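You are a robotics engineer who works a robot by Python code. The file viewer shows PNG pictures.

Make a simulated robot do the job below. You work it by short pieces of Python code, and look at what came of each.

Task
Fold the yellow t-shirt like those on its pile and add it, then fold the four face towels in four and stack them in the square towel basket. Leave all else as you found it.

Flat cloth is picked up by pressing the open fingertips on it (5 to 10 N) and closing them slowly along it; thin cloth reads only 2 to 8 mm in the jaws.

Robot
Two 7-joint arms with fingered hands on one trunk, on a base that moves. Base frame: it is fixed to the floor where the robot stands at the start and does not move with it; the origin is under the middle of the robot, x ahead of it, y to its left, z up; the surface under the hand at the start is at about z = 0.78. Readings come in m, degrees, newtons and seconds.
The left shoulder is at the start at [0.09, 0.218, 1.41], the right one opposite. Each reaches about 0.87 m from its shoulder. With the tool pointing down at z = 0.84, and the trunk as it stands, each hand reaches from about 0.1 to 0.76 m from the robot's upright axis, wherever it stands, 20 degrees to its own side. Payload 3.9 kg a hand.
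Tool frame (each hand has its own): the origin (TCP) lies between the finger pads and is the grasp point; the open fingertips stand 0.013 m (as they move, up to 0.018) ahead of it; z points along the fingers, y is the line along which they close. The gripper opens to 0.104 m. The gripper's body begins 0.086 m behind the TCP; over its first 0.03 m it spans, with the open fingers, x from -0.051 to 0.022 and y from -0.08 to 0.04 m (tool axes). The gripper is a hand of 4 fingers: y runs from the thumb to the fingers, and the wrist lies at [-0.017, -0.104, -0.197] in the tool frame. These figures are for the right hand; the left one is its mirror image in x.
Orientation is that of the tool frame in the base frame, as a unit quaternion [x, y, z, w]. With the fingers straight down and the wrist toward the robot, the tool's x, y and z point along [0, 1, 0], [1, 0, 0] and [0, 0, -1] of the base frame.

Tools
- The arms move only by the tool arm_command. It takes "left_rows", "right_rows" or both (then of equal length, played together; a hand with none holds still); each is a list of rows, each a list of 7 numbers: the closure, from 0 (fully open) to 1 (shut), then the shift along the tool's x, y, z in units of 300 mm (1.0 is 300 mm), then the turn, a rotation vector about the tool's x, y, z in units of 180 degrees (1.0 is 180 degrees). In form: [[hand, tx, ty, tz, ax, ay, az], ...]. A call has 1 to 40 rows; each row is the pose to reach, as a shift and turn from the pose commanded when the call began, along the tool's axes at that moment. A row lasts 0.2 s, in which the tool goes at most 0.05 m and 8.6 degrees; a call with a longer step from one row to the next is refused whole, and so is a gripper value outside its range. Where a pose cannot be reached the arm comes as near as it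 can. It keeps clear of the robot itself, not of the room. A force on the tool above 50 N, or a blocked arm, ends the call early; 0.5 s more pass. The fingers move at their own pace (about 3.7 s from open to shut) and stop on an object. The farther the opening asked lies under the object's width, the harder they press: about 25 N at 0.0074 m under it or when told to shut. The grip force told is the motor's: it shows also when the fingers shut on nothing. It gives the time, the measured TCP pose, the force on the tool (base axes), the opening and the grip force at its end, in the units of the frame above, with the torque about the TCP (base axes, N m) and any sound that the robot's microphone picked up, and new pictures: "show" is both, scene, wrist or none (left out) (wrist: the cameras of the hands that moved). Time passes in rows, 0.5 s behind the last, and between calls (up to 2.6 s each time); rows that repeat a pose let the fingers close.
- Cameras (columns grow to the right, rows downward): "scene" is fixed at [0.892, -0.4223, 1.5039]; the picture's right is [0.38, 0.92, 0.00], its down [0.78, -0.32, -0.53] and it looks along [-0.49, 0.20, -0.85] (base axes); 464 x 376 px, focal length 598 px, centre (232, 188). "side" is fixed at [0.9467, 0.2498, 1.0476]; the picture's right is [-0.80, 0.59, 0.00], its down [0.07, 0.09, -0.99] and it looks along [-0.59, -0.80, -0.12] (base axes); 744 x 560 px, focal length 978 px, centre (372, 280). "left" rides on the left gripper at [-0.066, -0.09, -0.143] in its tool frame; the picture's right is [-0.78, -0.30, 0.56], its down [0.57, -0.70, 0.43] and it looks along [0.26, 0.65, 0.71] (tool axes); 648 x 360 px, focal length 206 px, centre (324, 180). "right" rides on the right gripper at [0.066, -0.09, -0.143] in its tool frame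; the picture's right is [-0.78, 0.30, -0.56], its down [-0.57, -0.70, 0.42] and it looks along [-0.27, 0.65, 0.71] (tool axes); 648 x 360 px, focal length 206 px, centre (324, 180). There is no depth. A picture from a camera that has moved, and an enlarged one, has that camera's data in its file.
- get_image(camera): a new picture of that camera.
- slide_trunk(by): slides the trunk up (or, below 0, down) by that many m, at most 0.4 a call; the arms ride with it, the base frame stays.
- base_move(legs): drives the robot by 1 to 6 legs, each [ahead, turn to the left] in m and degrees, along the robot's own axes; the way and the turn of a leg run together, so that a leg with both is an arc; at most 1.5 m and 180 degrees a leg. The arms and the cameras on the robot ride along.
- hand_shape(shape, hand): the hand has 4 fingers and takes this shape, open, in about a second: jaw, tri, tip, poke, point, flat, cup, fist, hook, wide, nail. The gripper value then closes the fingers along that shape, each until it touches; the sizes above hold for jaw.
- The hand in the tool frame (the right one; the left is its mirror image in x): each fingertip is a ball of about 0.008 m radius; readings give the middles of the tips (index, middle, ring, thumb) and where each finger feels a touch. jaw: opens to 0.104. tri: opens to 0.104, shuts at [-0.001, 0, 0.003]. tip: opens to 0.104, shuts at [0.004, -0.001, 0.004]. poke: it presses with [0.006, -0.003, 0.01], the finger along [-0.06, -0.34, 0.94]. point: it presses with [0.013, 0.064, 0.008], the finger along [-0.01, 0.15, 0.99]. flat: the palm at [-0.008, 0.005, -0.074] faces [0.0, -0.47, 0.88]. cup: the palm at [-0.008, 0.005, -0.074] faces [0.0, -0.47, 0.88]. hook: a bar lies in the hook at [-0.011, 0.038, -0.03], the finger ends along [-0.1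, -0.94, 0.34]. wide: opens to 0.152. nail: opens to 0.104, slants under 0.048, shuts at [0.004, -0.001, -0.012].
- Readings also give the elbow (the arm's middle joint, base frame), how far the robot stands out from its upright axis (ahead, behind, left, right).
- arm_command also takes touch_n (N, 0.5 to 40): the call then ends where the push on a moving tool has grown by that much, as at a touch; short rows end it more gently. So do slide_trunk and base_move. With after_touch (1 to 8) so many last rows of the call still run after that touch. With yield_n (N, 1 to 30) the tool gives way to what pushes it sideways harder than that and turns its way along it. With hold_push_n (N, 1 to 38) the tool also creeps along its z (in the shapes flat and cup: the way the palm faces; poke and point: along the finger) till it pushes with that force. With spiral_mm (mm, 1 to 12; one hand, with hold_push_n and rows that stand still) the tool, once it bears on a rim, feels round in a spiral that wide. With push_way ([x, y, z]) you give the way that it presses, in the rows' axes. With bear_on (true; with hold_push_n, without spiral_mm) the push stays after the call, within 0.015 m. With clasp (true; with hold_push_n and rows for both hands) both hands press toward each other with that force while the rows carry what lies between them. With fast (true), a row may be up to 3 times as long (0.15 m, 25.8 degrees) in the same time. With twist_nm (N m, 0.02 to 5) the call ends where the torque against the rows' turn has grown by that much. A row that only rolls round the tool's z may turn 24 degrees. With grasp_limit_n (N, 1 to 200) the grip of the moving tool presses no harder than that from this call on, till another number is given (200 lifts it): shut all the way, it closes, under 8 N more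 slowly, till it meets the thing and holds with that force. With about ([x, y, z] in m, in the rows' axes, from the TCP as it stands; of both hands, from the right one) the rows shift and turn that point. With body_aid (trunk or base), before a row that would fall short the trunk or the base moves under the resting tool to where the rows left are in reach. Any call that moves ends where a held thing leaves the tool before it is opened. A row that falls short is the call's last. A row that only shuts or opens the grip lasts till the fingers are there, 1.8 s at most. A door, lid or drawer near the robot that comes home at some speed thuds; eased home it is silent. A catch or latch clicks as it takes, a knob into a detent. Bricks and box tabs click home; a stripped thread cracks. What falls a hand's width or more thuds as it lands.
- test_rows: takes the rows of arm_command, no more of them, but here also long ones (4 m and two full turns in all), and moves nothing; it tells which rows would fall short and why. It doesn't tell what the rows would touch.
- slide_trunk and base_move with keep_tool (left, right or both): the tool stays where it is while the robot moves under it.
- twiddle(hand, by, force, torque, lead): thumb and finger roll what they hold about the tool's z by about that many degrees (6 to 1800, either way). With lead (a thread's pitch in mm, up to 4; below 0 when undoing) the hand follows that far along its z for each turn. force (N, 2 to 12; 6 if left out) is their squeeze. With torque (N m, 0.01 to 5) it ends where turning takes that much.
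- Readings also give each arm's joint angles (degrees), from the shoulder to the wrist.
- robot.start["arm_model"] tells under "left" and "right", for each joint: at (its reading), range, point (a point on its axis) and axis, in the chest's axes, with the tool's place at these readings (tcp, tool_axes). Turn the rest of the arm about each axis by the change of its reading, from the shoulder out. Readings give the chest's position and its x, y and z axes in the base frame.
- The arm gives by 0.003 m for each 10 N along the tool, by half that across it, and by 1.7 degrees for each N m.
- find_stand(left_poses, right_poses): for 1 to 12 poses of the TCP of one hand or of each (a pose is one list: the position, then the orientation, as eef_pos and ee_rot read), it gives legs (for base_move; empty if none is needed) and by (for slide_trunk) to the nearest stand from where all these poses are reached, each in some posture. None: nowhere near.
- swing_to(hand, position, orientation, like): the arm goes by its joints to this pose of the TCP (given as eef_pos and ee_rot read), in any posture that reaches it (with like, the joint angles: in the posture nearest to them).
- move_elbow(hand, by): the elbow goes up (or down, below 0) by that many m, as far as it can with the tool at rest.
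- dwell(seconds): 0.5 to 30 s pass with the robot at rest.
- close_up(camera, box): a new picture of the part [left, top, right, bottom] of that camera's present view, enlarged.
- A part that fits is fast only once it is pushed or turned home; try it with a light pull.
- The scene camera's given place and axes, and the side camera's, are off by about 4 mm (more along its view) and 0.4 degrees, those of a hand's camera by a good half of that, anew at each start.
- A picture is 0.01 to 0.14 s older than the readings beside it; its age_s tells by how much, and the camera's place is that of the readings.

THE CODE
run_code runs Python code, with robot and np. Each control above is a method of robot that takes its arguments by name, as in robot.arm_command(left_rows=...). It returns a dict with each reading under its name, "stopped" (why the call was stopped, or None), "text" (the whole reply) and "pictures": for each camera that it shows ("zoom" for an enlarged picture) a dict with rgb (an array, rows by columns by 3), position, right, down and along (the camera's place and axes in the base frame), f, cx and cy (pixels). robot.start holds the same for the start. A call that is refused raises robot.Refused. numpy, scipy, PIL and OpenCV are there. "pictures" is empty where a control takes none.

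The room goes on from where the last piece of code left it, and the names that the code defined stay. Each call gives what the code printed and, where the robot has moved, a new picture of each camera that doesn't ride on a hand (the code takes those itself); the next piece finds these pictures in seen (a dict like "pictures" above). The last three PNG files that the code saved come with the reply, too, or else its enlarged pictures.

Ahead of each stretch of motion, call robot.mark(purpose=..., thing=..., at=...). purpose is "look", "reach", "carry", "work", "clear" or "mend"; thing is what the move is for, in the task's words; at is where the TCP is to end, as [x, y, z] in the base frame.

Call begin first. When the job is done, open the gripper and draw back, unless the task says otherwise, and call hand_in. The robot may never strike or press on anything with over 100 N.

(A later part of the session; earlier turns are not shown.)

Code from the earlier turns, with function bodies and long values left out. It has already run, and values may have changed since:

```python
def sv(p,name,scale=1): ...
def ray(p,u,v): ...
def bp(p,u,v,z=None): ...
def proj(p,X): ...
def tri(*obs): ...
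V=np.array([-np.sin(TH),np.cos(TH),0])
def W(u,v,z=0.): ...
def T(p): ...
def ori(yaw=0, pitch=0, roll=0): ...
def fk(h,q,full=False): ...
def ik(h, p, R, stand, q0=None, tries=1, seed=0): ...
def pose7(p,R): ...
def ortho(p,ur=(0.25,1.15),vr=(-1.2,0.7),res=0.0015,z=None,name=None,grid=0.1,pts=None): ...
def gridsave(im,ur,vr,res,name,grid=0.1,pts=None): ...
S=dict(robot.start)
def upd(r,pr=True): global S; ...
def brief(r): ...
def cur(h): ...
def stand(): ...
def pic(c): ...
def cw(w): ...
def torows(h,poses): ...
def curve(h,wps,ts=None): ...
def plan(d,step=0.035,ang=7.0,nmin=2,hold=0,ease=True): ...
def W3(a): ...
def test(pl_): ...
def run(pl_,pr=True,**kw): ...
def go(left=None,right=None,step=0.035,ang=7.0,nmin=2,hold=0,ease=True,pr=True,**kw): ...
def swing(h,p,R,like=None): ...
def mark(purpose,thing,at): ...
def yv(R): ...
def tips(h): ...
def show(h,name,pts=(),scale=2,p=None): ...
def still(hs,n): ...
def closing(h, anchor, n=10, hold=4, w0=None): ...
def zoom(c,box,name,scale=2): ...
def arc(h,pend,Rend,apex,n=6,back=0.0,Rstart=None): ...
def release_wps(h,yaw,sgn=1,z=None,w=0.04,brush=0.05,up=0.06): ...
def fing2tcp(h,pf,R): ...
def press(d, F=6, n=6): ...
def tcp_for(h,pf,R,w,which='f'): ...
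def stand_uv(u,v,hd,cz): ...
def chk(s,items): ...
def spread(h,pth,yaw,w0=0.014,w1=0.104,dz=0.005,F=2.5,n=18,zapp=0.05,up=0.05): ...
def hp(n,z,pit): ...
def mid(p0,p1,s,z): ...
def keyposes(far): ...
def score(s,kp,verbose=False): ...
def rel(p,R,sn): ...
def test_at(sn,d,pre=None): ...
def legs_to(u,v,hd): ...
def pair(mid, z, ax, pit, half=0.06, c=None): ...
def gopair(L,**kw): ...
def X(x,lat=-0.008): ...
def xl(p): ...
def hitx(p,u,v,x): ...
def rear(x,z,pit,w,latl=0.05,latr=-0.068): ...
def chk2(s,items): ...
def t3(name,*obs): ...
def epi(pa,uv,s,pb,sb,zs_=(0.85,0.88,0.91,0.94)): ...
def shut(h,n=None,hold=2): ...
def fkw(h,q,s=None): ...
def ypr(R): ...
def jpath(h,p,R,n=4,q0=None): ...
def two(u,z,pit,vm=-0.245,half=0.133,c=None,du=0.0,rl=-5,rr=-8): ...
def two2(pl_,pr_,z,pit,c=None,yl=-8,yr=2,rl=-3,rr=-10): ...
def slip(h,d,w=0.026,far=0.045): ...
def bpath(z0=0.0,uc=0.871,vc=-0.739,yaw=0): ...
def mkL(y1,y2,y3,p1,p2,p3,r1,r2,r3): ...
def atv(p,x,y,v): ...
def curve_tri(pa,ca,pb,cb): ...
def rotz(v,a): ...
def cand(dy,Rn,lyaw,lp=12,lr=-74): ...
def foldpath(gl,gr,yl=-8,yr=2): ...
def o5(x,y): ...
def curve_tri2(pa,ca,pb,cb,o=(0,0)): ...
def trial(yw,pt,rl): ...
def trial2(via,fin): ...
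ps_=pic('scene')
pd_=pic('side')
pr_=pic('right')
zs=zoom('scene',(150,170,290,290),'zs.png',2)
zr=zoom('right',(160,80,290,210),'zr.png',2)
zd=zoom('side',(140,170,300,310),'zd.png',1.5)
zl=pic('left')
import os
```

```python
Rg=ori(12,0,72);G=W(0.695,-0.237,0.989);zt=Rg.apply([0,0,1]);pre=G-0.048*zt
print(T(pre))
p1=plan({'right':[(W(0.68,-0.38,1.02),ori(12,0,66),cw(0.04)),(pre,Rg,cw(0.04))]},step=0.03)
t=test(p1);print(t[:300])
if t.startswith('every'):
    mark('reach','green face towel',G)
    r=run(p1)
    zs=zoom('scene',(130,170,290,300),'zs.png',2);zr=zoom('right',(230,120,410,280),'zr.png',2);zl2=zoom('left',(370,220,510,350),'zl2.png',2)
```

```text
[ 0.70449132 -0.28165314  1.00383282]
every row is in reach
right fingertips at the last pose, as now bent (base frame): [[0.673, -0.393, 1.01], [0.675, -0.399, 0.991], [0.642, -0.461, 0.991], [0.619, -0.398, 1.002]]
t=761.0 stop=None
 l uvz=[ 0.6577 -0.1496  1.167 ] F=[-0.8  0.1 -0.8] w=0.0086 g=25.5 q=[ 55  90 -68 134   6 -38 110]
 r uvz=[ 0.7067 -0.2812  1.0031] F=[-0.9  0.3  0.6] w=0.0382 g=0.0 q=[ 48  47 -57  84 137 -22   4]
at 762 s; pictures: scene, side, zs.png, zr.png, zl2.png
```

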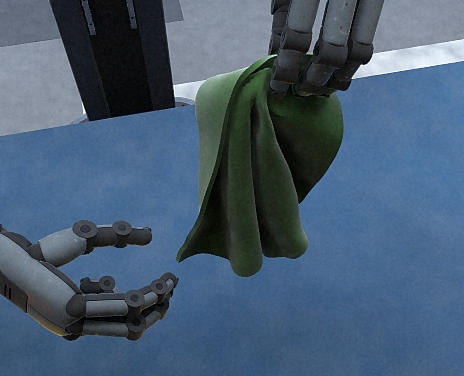

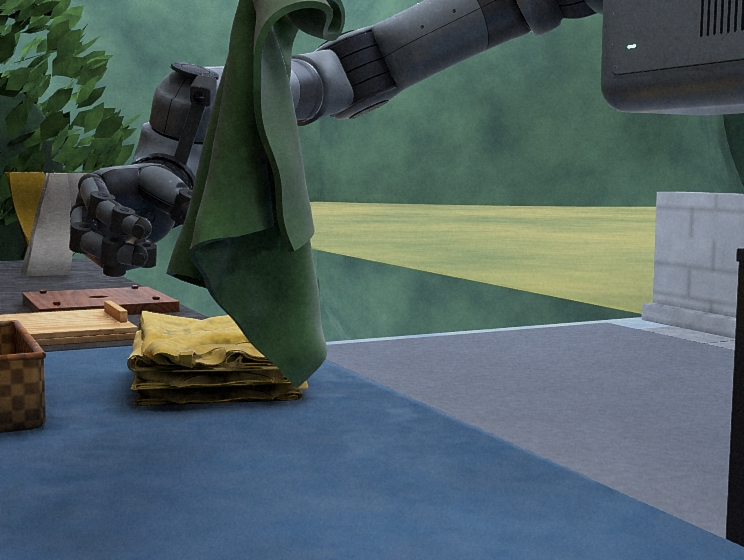

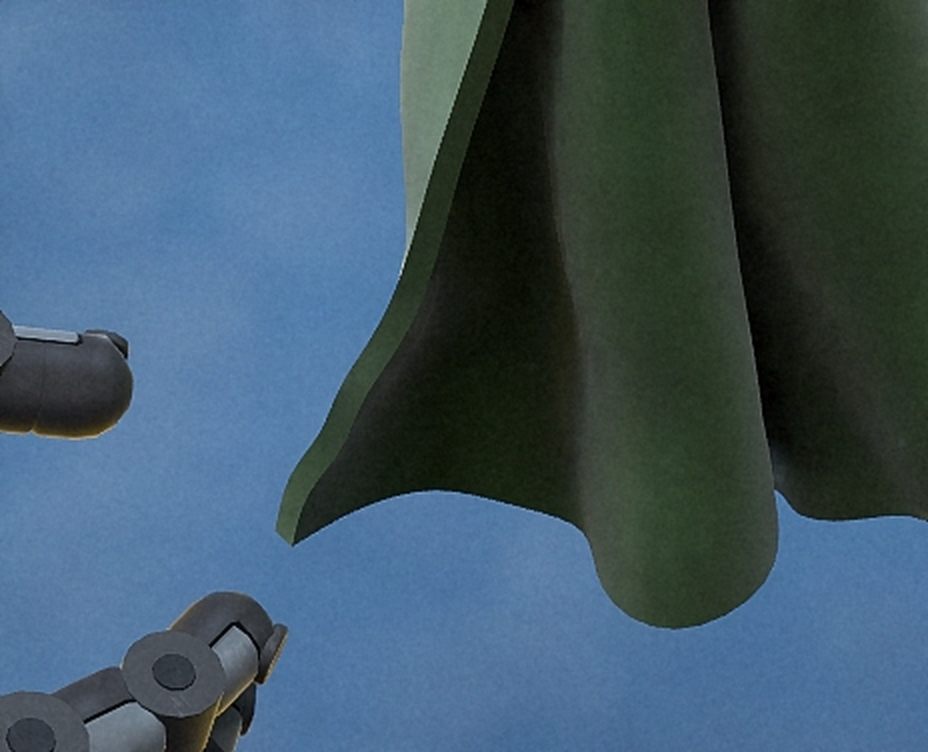

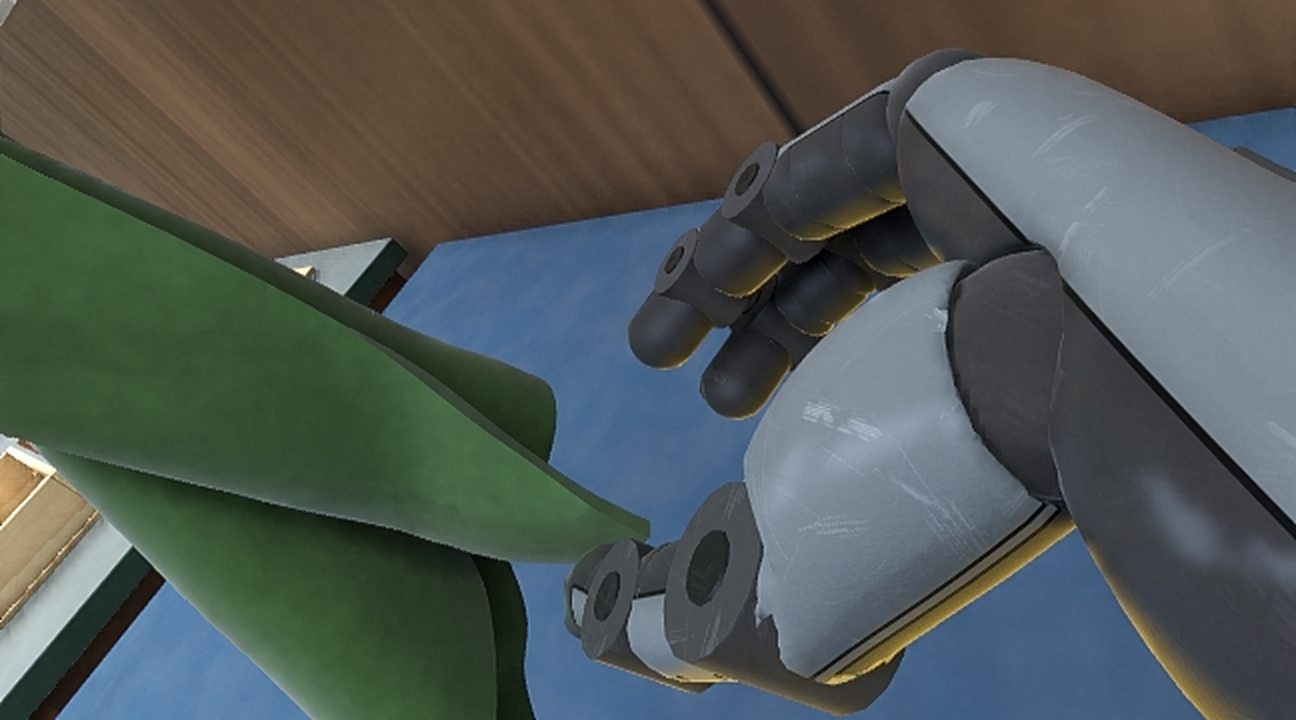

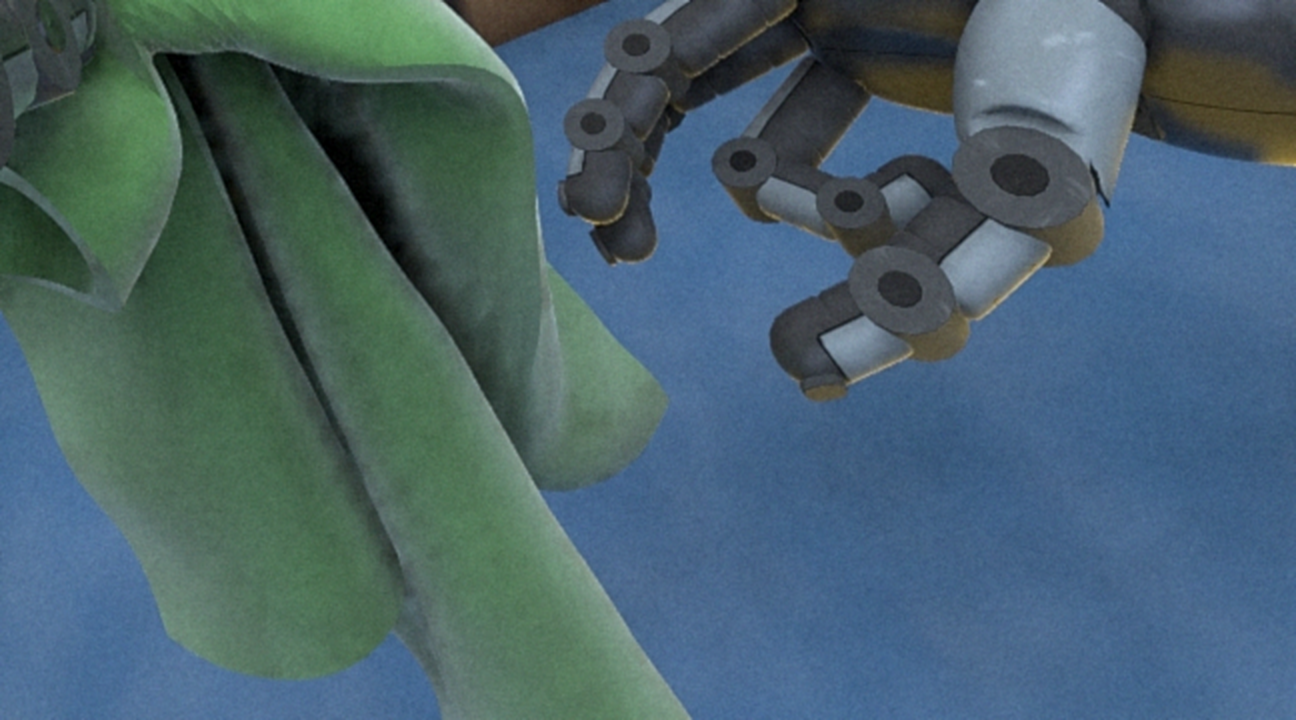

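```python
C=t3('C s+r',(zs,286,537,2),(zr,648,528,2))
Cl=t3('C s+l',(zs,286,537,2),(zl2,667,402,2))
Cr=t3('C r+l',(zr,648,528,2),(zl2,667,402,2))
I=t3('idx s+l',(zs,232,632,2),(zl2,598,195,2));Th=t3('thumb s+l',(zs,92,392,2),(zl2,810,335,2))
I2=t3('idx s+r',(zs,232,632,2),(zr,663,333,2))
print(np.round([T(x) for x in tips('right')],3))
p,R=cur('right')
for X in (C,Cl,Cr): print(np.round(R.inv().apply(X-p),3))
print('s+l rel',np.round(R.inv().apply(Cl-(I+Th)/2),3), np.round((np.array(S['right_fingertips'])[0]+np.array(S['right_fingertips'])[3])/2,3))
print('bottom');curve_tri(zs,[(293,545),(330,522),(370,502),(430,490)],zl2,[(667,402),(645,450),(610,480),(570,490),(535,487)])
print('side');curve_tri(zs,[(285,480),(310,440),(350,385)],zl2,[(667,402),(625,345),(585,300),(548,262)])
```

```text
C s+r [ 0.702 -0.258  0.979] 5.6
C s+l [ 0.697 -0.255  0.97 ] 6.7
C r+l [ 0.702 -0.253  0.97 ] 10.2
idx s+l [ 0.728 -0.266  1.006] 9.4
thumb s+l [ 0.678 -0.282  0.999] 7.4
idx s+r [ 0.731 -0.27   1.011] 6.4
[[ 0.732 -0.269  1.01 ]
 [ 0.734 -0.275  0.991]
 [ 0.712 -0.342  0.991]
 [ 0.678 -0.284  1.003]]
[-0.016  0.     0.029]
[-0.023 -0.004  0.036]
[-0.023  0.002  0.037]
s+l rel [-0.025 -0.002  0.029] [ 0.005 -0.001  0.004]
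bottom
(293, 545) [ 0.697 -0.255  0.969] 4.8
(330, 522) [ 0.695 -0.249  0.97 ] 0.3
(370, 502) [ 0.691 -0.242  0.967] 0.2
(430, 490) [ 0.689 -0.231  0.964] 0.3
side
(285, 480) [ 0.69  -0.253  0.979] 8.5
(310, 440) [ 0.687 -0.249  0.985] 3.4
(350, 385) [ 0.688 -0.243  1.005] 0.1
at 762 s; pictures: none, as the robot has not moved
```

```python
G=W(0.694,-0.236,0.988)
p1=plan({'right':[(G,Rg,cw(0.036))]},step=0.018)
last=p1['right'][-1]
p1['right']+= [(G,Rg,last[2]+(1-last[2])*i/5) for i in range(1,6)]+[(G,Rg,1.0)]*3
t=test(p1);print(t[:100])
if t.startswith('every'):
    mark('reach','green face towel',G)
    r=run(p1)
    zs=zoom('scene',(130,170,290,300),'zs.png',2);zr=zoom('right',(230,120,410,280),'zr.png',2);zl2=zoom('left',(370,220,510,350),'zl2.png',2)
```

```text
every row is in reach
right fingertips at the last pose, as now bent (base frame): [[0.669, -0.346, 
t=767.6 stop=None
 l uvz=[ 0.6577 -0.1496  1.1669] F=[-0.7  0.1 -0.7] w=0.0086 g=24.8 q=[ 55  90 -68 134   6 -38 110]
 r uvz=[ 0.6946 -0.2364  0.9872] F=[-0.7  0.2  1. ] w=0.0022 g=24.1 q=[ 49  42 -61  85 134 -16   6]
at 768 s; pictures: scene, side, zs.png, zr.png, zl2.png
```

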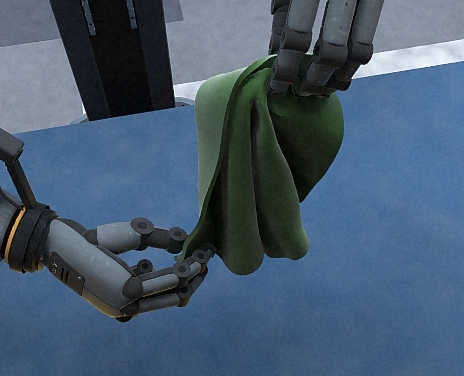

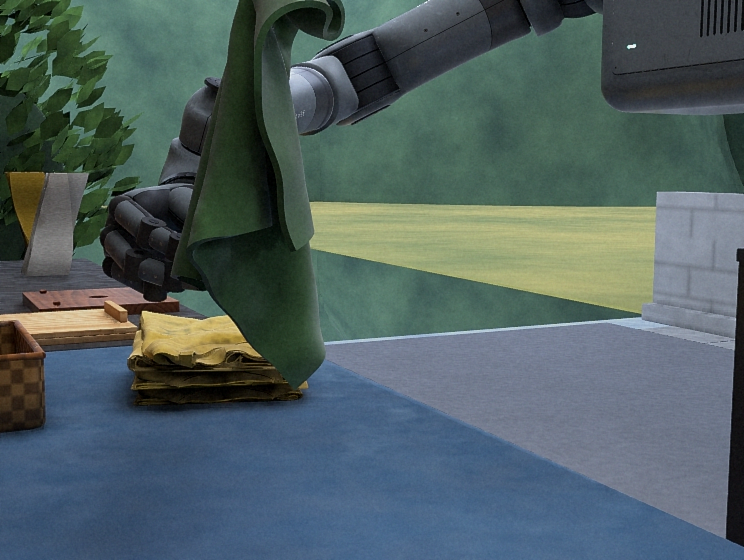

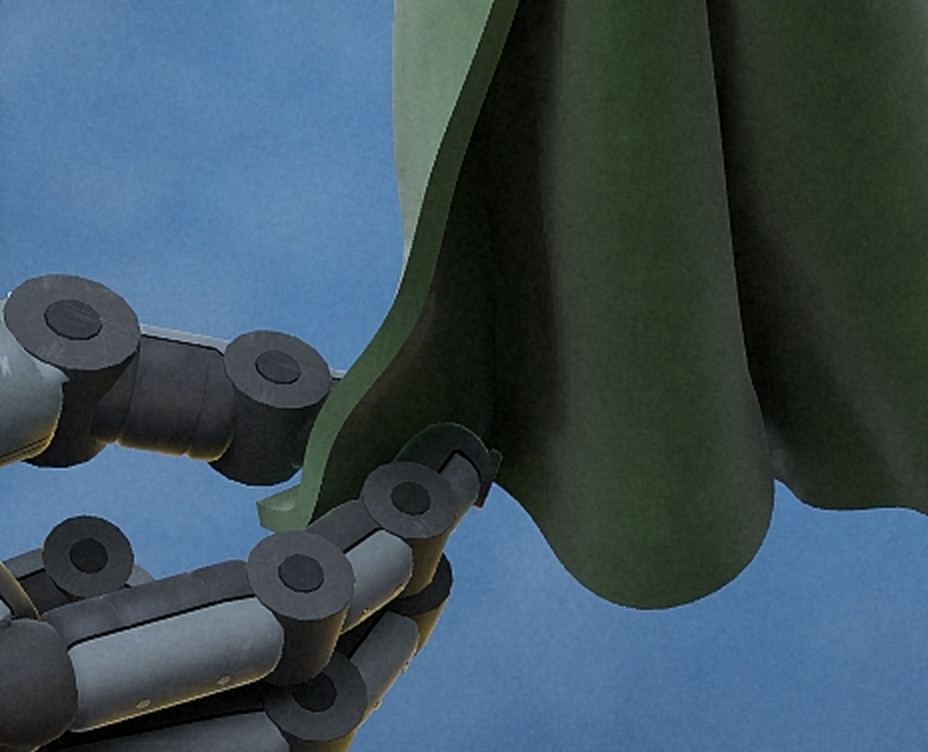

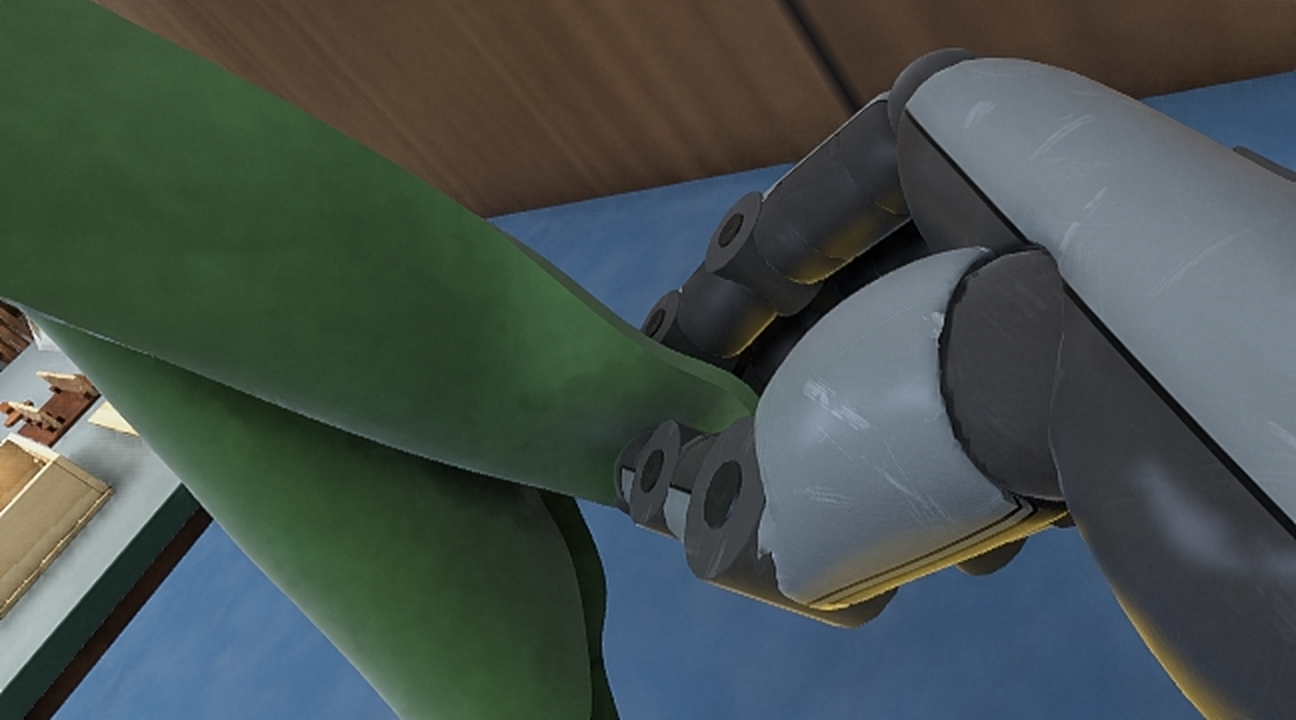

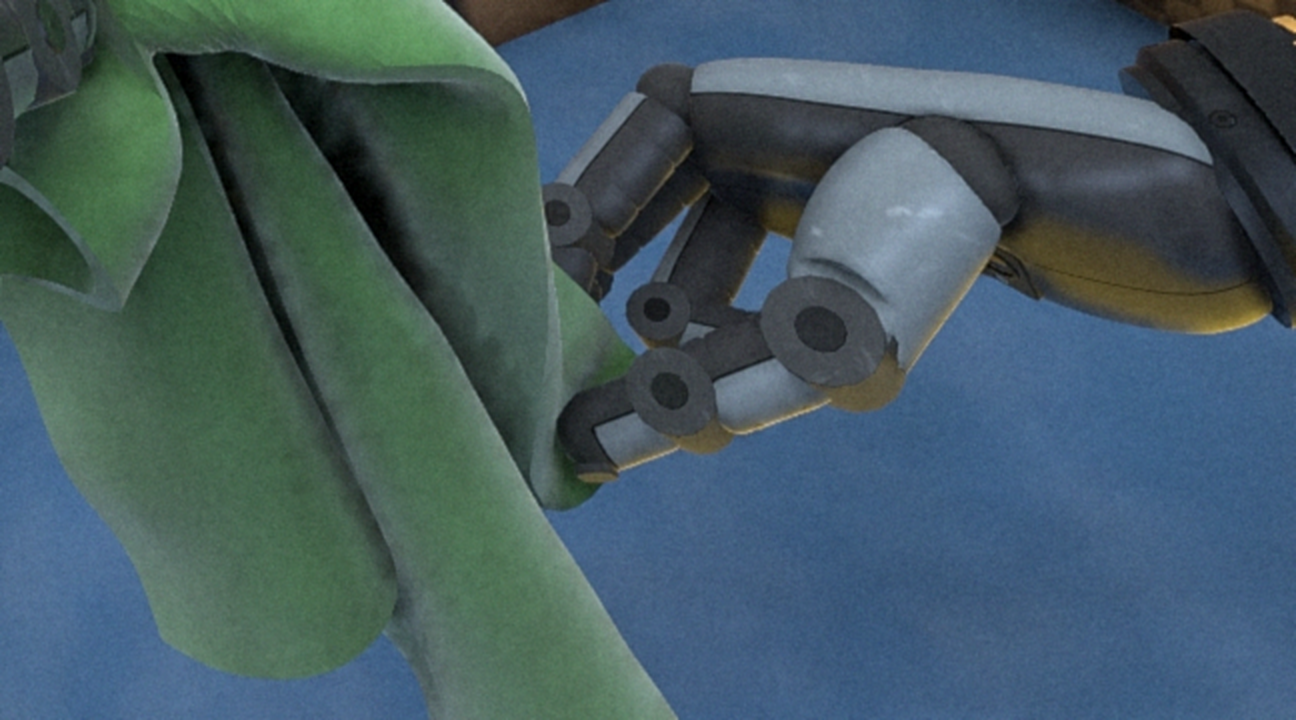

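```python
L_=[(W(0.665,-0.125,1.145),ori(-3,22,-25),None),(W(0.67,-0.15,1.085),ori(-8,12,-42),None),(W(0.67,-0.225,1.035),ori(-12,5,-62),None)]
R_=[(W(0.67,-0.268,1.04),ori(15,0,52),None),(W(0.66,-0.33,1.115),ori(35,5,25),None),(W(0.665,-0.355,1.165),ori(50,12,2),None)]
p1=plan({'left':L_,'right':R_},step=0.025)
print(np.round([np.linalg.norm(a[0]-b[0]) for a,b in zip(p1['left'],p1['right'])],3))
t=test(p1);print(t[:100])
if t.startswith('every'):
    mark('work','green face towel',R_[-1][0])
    r=run(p1)
    sv(pic('left'),'l.png',2);sv(pic('right'),'r.png',2)
```

```text
[0.197 0.187 0.181 0.175 0.172 0.173 0.176 0.18  0.184 0.185 0.184 0.183
 0.184]
every row is in reach
left fingertips at the last pose, as now bent (base frame): [[0.631, -0.351, 1
t=770.7 stop=None
 l uvz=[ 0.6695 -0.2248  1.0348] F=[-0.7  0.4 -0.3] w=0.0065 g=25.5 q=[ 64  69 -94 103  44  17  99]
 r uvz=[ 0.6645 -0.3547  1.1648] F=[-0.2  0.  -0.1] w=0.0022 g=25.3 q=[ 125   70 -122  117  114  -16    8]
at 771 s; pictures: scene, side, l.png, r.png
```

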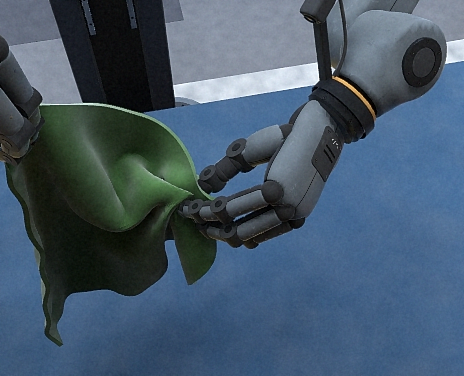

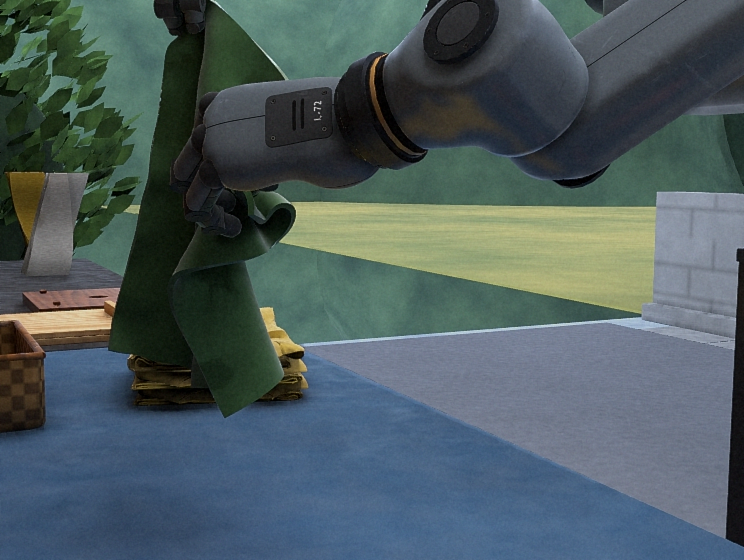

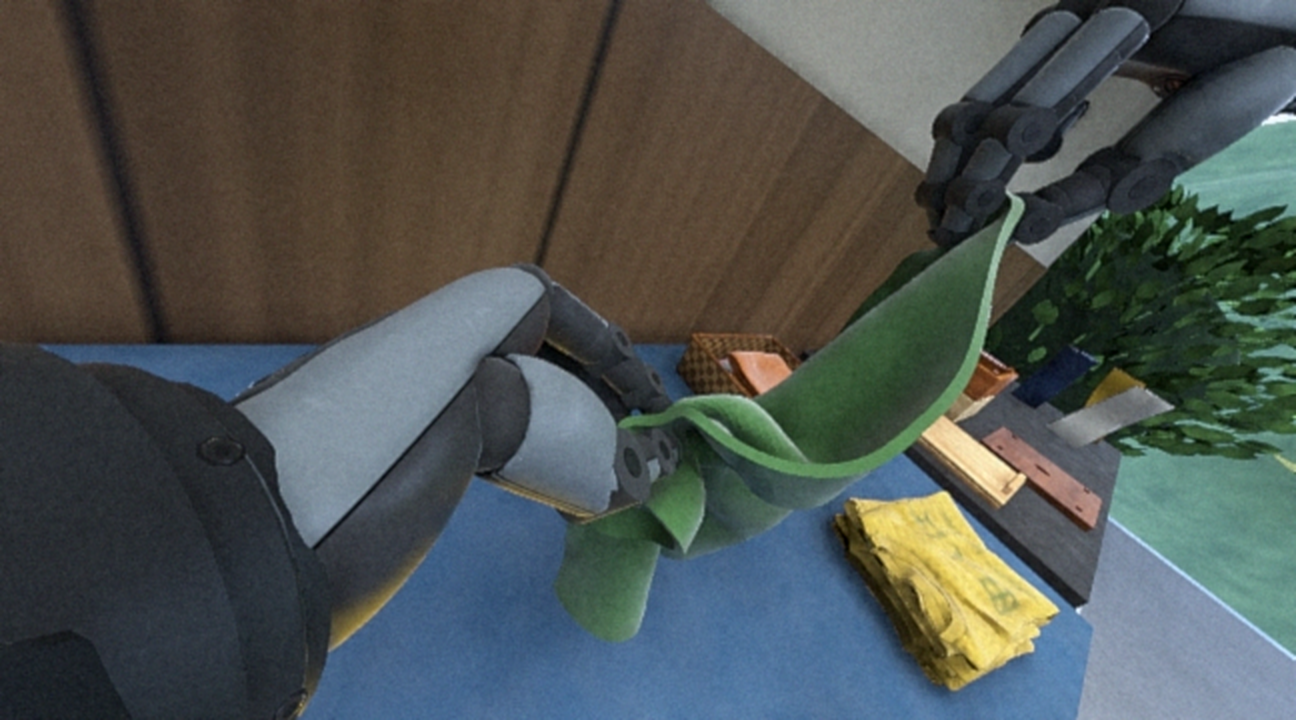

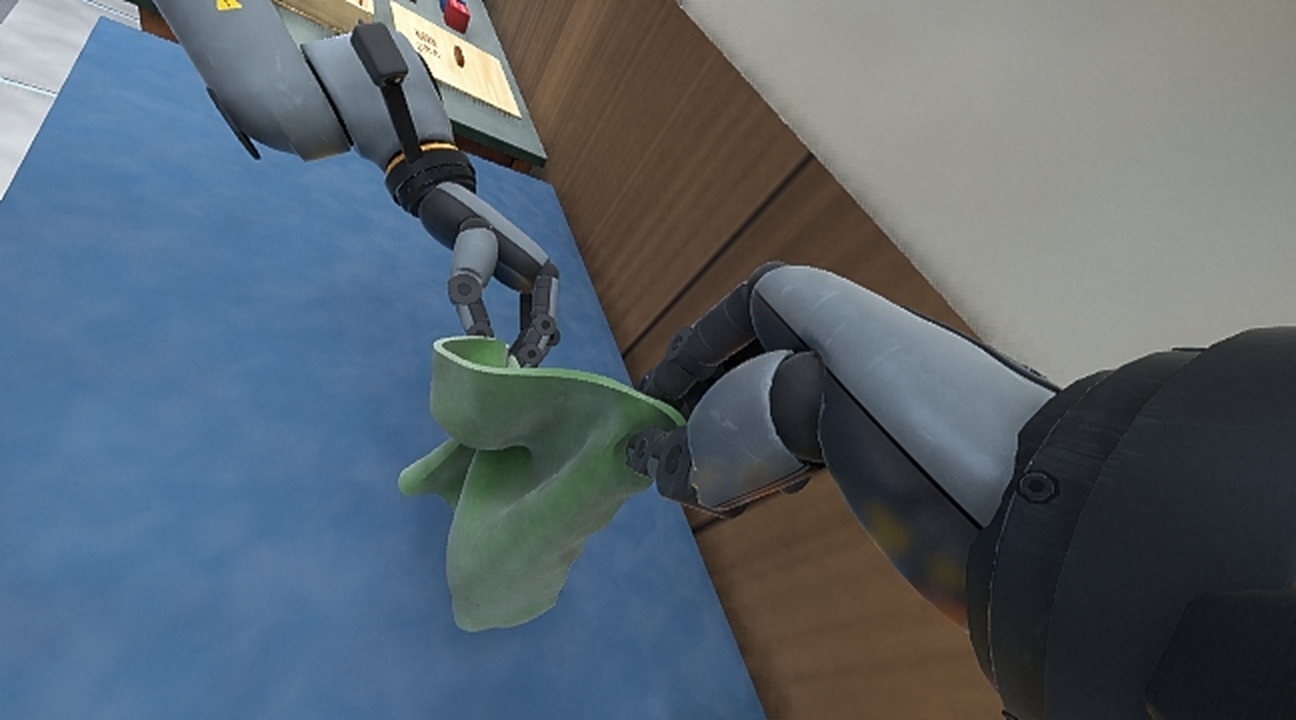

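```python
pL,RL=cur('left');pR,RR=cur('right')
p1=plan({'left':[(pL,RL,cw(0.04))],'right':[(pR,RR,None)]},nmin=5)
p2=None
mark('clear','green face towel',W(0.675,-0.195,0.97))
L_=[(pL+0.004*V,RL,cw(0.04)),(W(0.672,-0.185,1.025),ori(-12,4,-65),cw(0.042)),(W(0.675,-0.19,0.97),ori(-12,3,-70),cw(0.04))]
R_=[(pR,RR,None),(W(0.666,-0.356,1.178),ori(52,12,0),None),(W(0.667,-0.357,1.19),ori(55,13,-2),None)]
pa=plan({'left':L_[:1],'right':R_[:1]},nmin=6)
r=run(pa,pr=False)
p1=plan({'left':L_[1:],'right':R_[1:]},step=0.022)
t=test(p1);print(t[:100])
if t.startswith('every'):
    r=run(p1)
    sv(pic('left'),'l.png',2);sv(pic('right'),'r.png',2)
```

```text
every row is in reach
left fingertips at the last pose, as now bent (base frame): [[0.654, -0.321, 0
t=775.7 stop=None
 l uvz=[ 0.6752 -0.1902  0.9702] F=[-0.4  0.1  0.3] w=0.0403 g=0.1 q=[  60   61 -100   86   44   36  103]
 r uvz=[ 0.6672 -0.3574  1.1899] F=[-0.2  0.1  0.3] w=0.0022 g=25.1 q=[ 123   73 -116  116  116  -20    0]
at 776 s; pictures: scene, side, l.png, r.png
```

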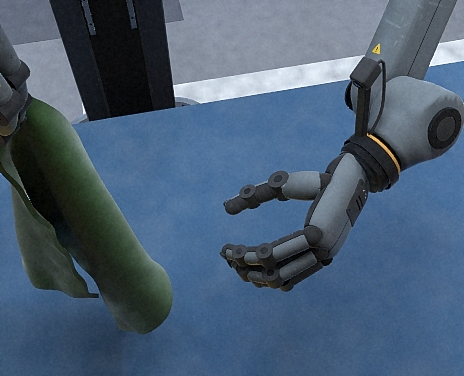

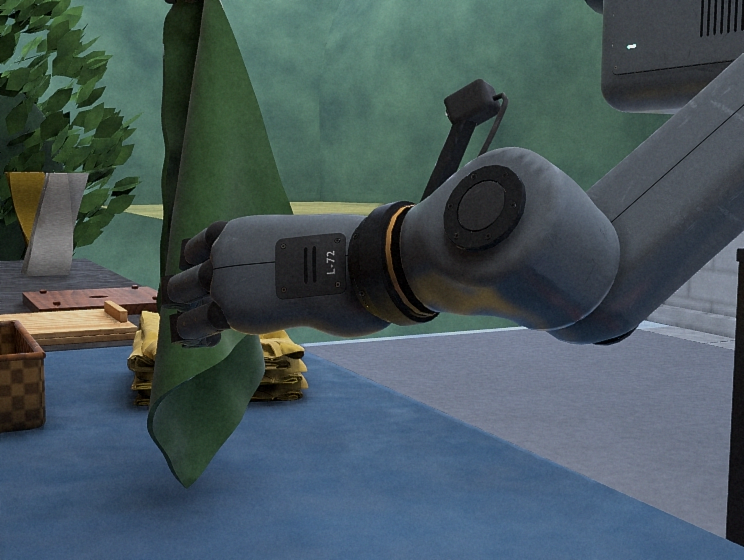

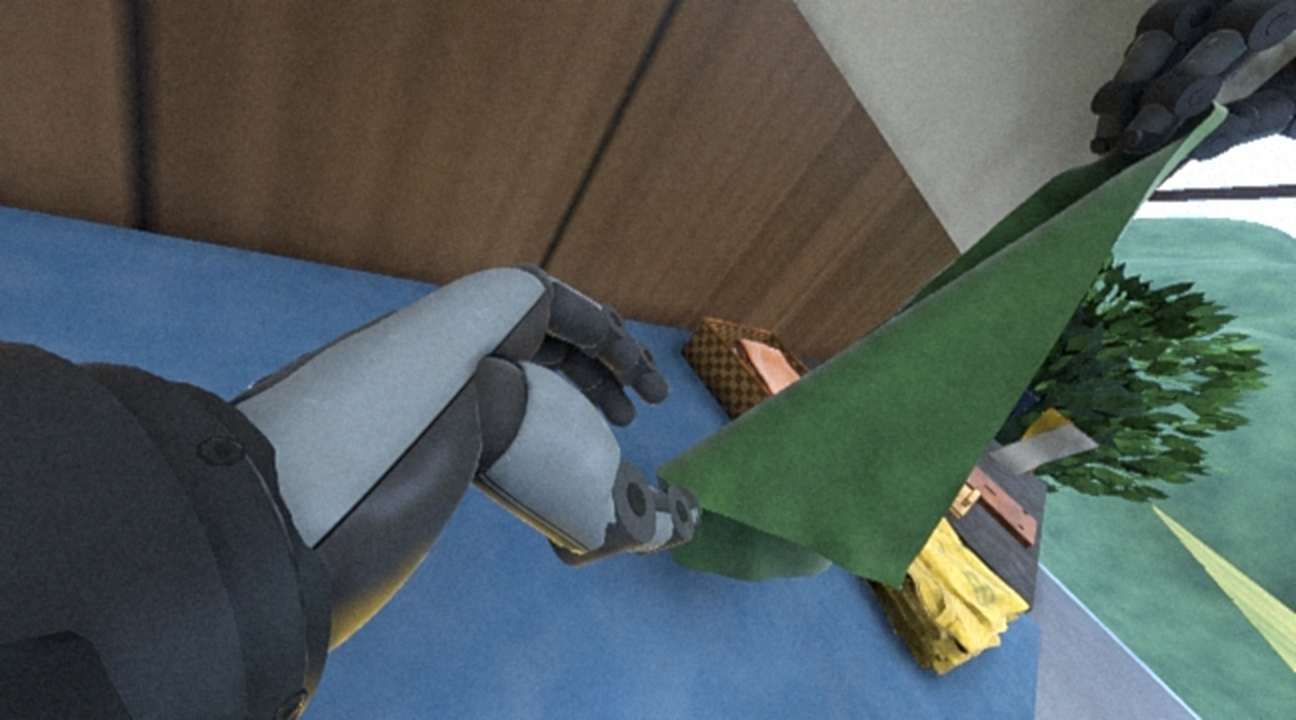

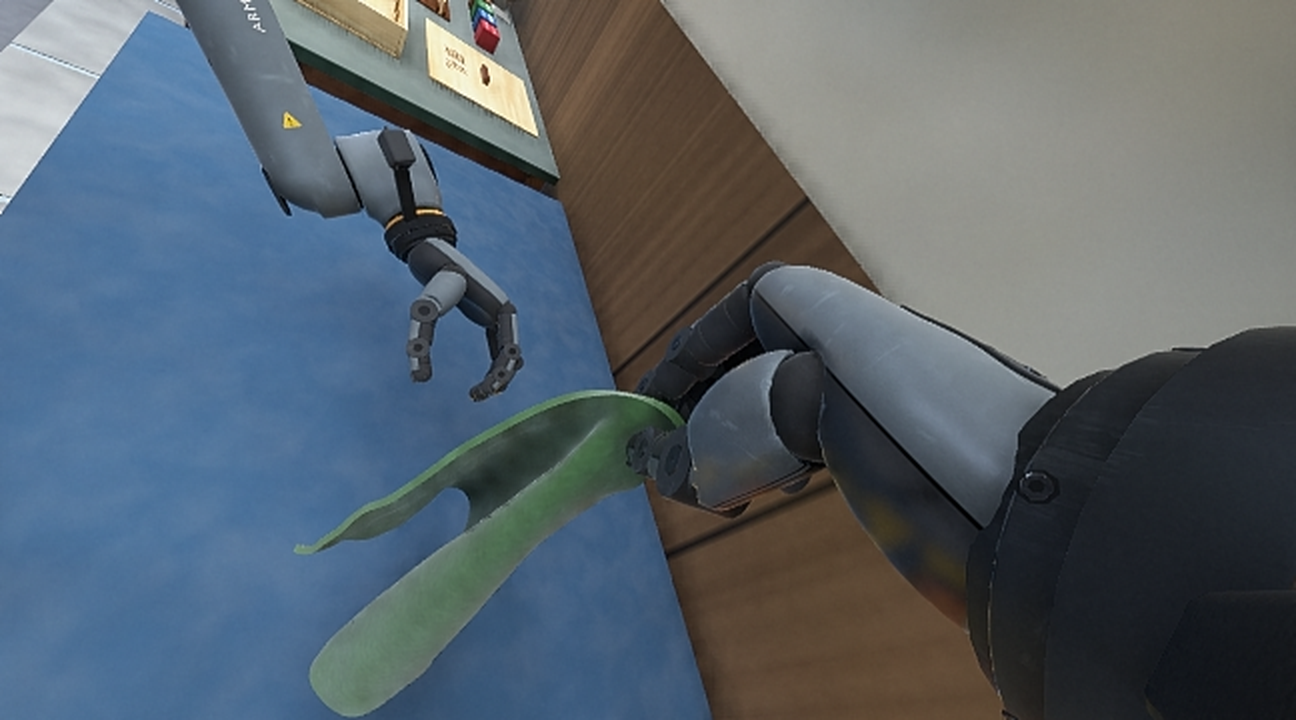

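```python
a=pic('left');b=pic('right');sv(a,'l.png',2);sv(b,'r.png',2)
C=t3('C',(a,902,588,2),(b,296,548,2))
curve_tri(a,[(880,580),(850,570),(820,555),(780,535),(740,518),(700,508)],b,[(296,552),(340,540),(380,535),(420,510),(450,490)])
curve_tri(a,[(915,560),(935,530),(965,485),(1000,425)],b,[(296,546),(320,542),(360,510),(400,490),(440,462),(520,415)])
p,R=cur('right');print(R.inv().apply(C-p))
```

```text
C [ 0.576 -0.318  0.959] 2.9
(880, 580) [ 0.581 -0.319  0.952] 0.1
(850, 570) [ 0.592 -0.315  0.943] 0.3
(820, 555) [ 0.607 -0.31   0.935] 0.2
(780, 535) [ 0.627 -0.307  0.923] 0.3
(740, 518) [ 0.649 -0.297  0.912] 0.1
(700, 508) [ 0.667 -0.285  0.898] 0.2
(915, 560) [ 0.58  -0.321  0.974] 0.1
(935, 530) [ 0.587 -0.326  0.991] 0.1
(965, 485) [ 0.596 -0.322  1.02 ] 0.1
(1000, 425) [ 0.608 -0.321  1.051] 0.0
[ 0.10456455 -0.07096505  0.21666991]
at 779 s; pictures: l.png, r.png
```

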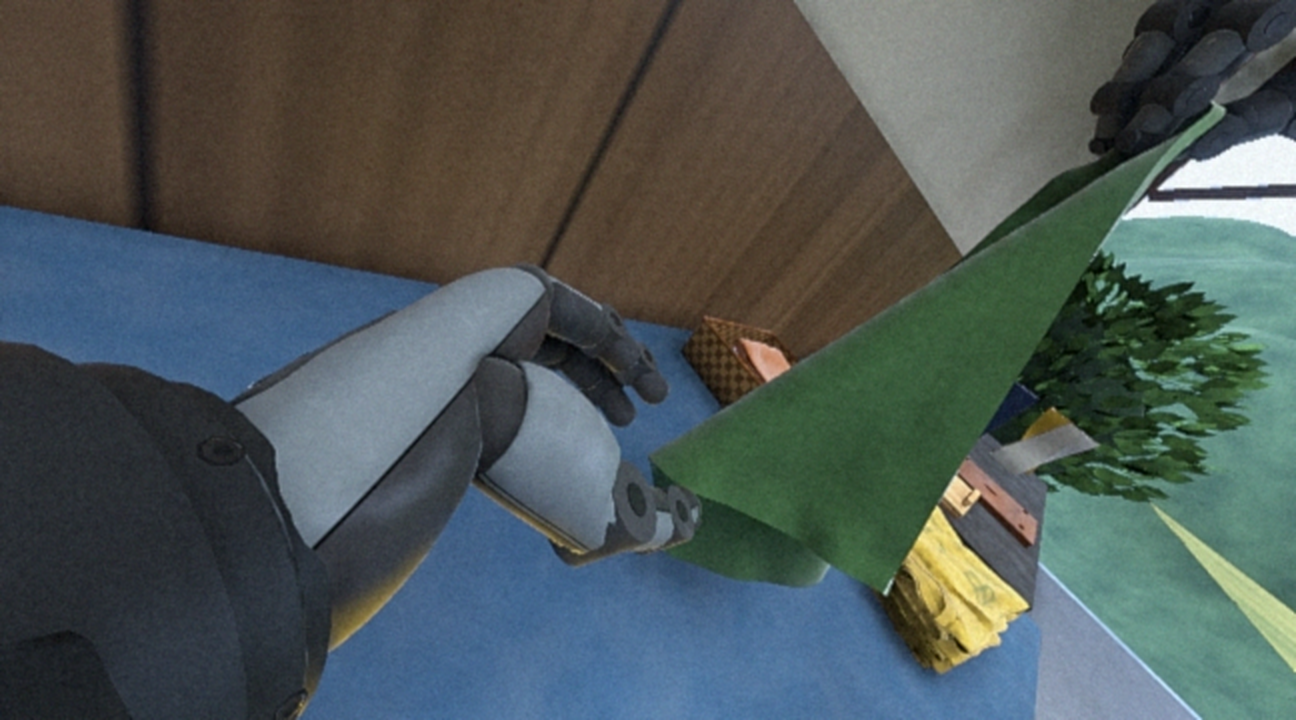

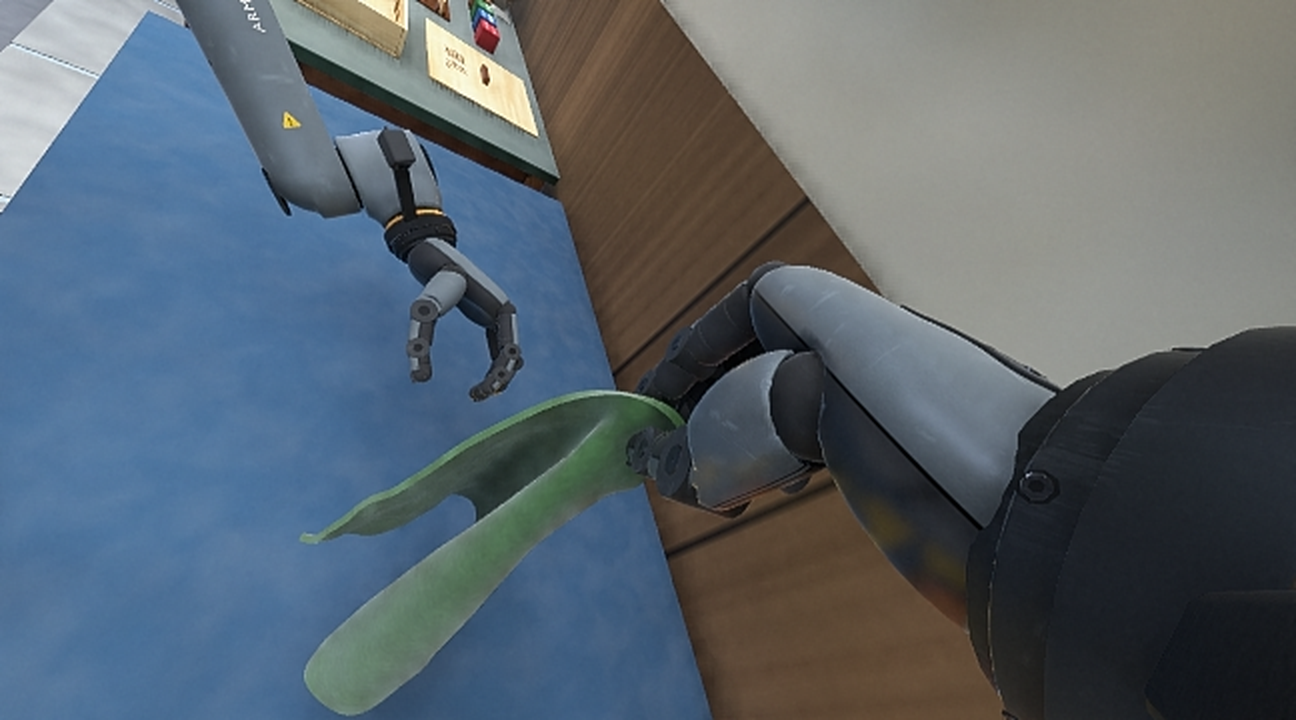

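```python
for o in [(-25,10,-5),(-25,5,-15),(-25,0,-22),(-25,-12,-35),(-15,10,-8),(-35,0,-25)]:
    R_=[(W(0.678,-0.35,1.19),ori((55+o[0])/2,(13+o[1])/2,(o[2]-2)/2),None),(W(0.69,-0.34,1.19),ori(*o),None)]
    L_=[(W(0.668,-0.175,0.972),ori(12,6,-71),cw(0.04)),(W(0.66,-0.17,0.975),ori(35,8,-72),cw(0.04))]
    p1=plan({'left':L_,'right':R_},step=0.025,ang=6)
    print(o,test(p1).split('\n')[0][:250])
```

```text
(-25, 10, -5) every row is in reach
(-25, 5, -15) every row is in reach
(-25, 0, -22) every row is in reach
(-25, -12, -35) every row is in reach
(-15, 10, -8) every row is in reach
(-35, 0, -25) every row is in reach
at 779 s; pictures: scene, side
```

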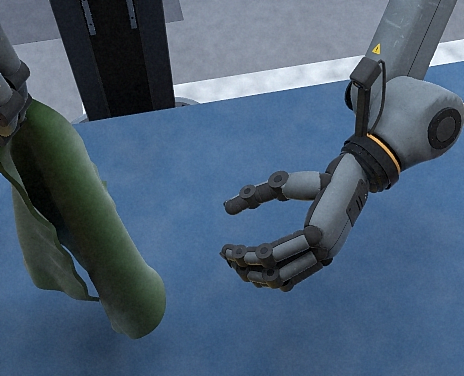

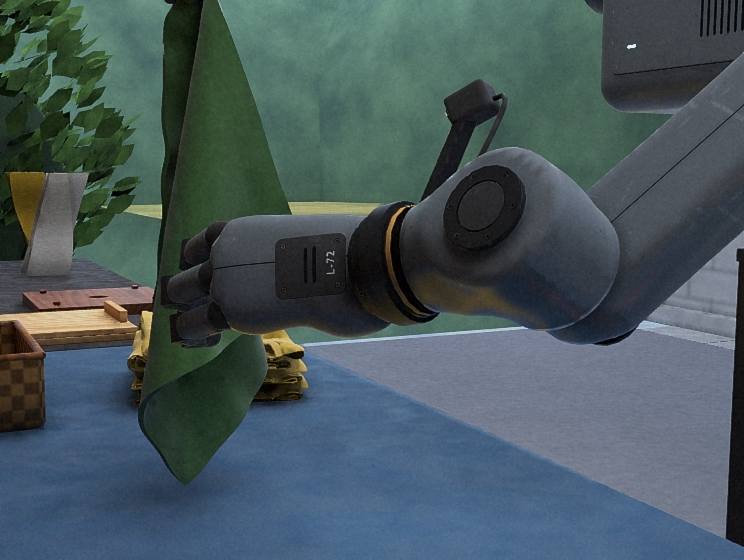

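```python
o=(-25,6,-10)
R_=[(W(0.676,-0.352,1.19),ori((55+o[0])/2,(13+o[1])/2,(o[2]-2)/2),None),(W(0.685,-0.345,1.19),ori(*o),None)]
L_=[(W(0.668,-0.182,0.972),ori(12,6,-71),cw(0.04)),(W(0.66,-0.178,0.975),ori(32,8,-72),cw(0.04))]
p1=plan({'left':L_,'right':R_},step=0.025,ang=5.5)
t=test(p1);print(t[:60])
if t.startswith('every'):
    mark('reach','green face towel',L_[-1][0])
    r=run(p1)
    a=pic('left');b=pic('right');sv(a,'l.png',2);sv(b,'r.png',2)
```

```text
every row is in reach
left fingertips at the last pose, as n
t=782.7 stop=None
 l uvz=[ 0.6595 -0.1779  0.974 ] F=[-0.8  0.4 -0.5] w=0.0403 g=0.0 q=[-11   5 -16 112  18 -20  57]
 r uvz=[ 0.6845 -0.3448  1.1896] F=[ 0.  -0.2  0.1] w=0.0018 g=25.1 q=[ 131   40 -118  105   88  -74  106]
at 783 s; pictures: scene, side, l.png, r.png
```

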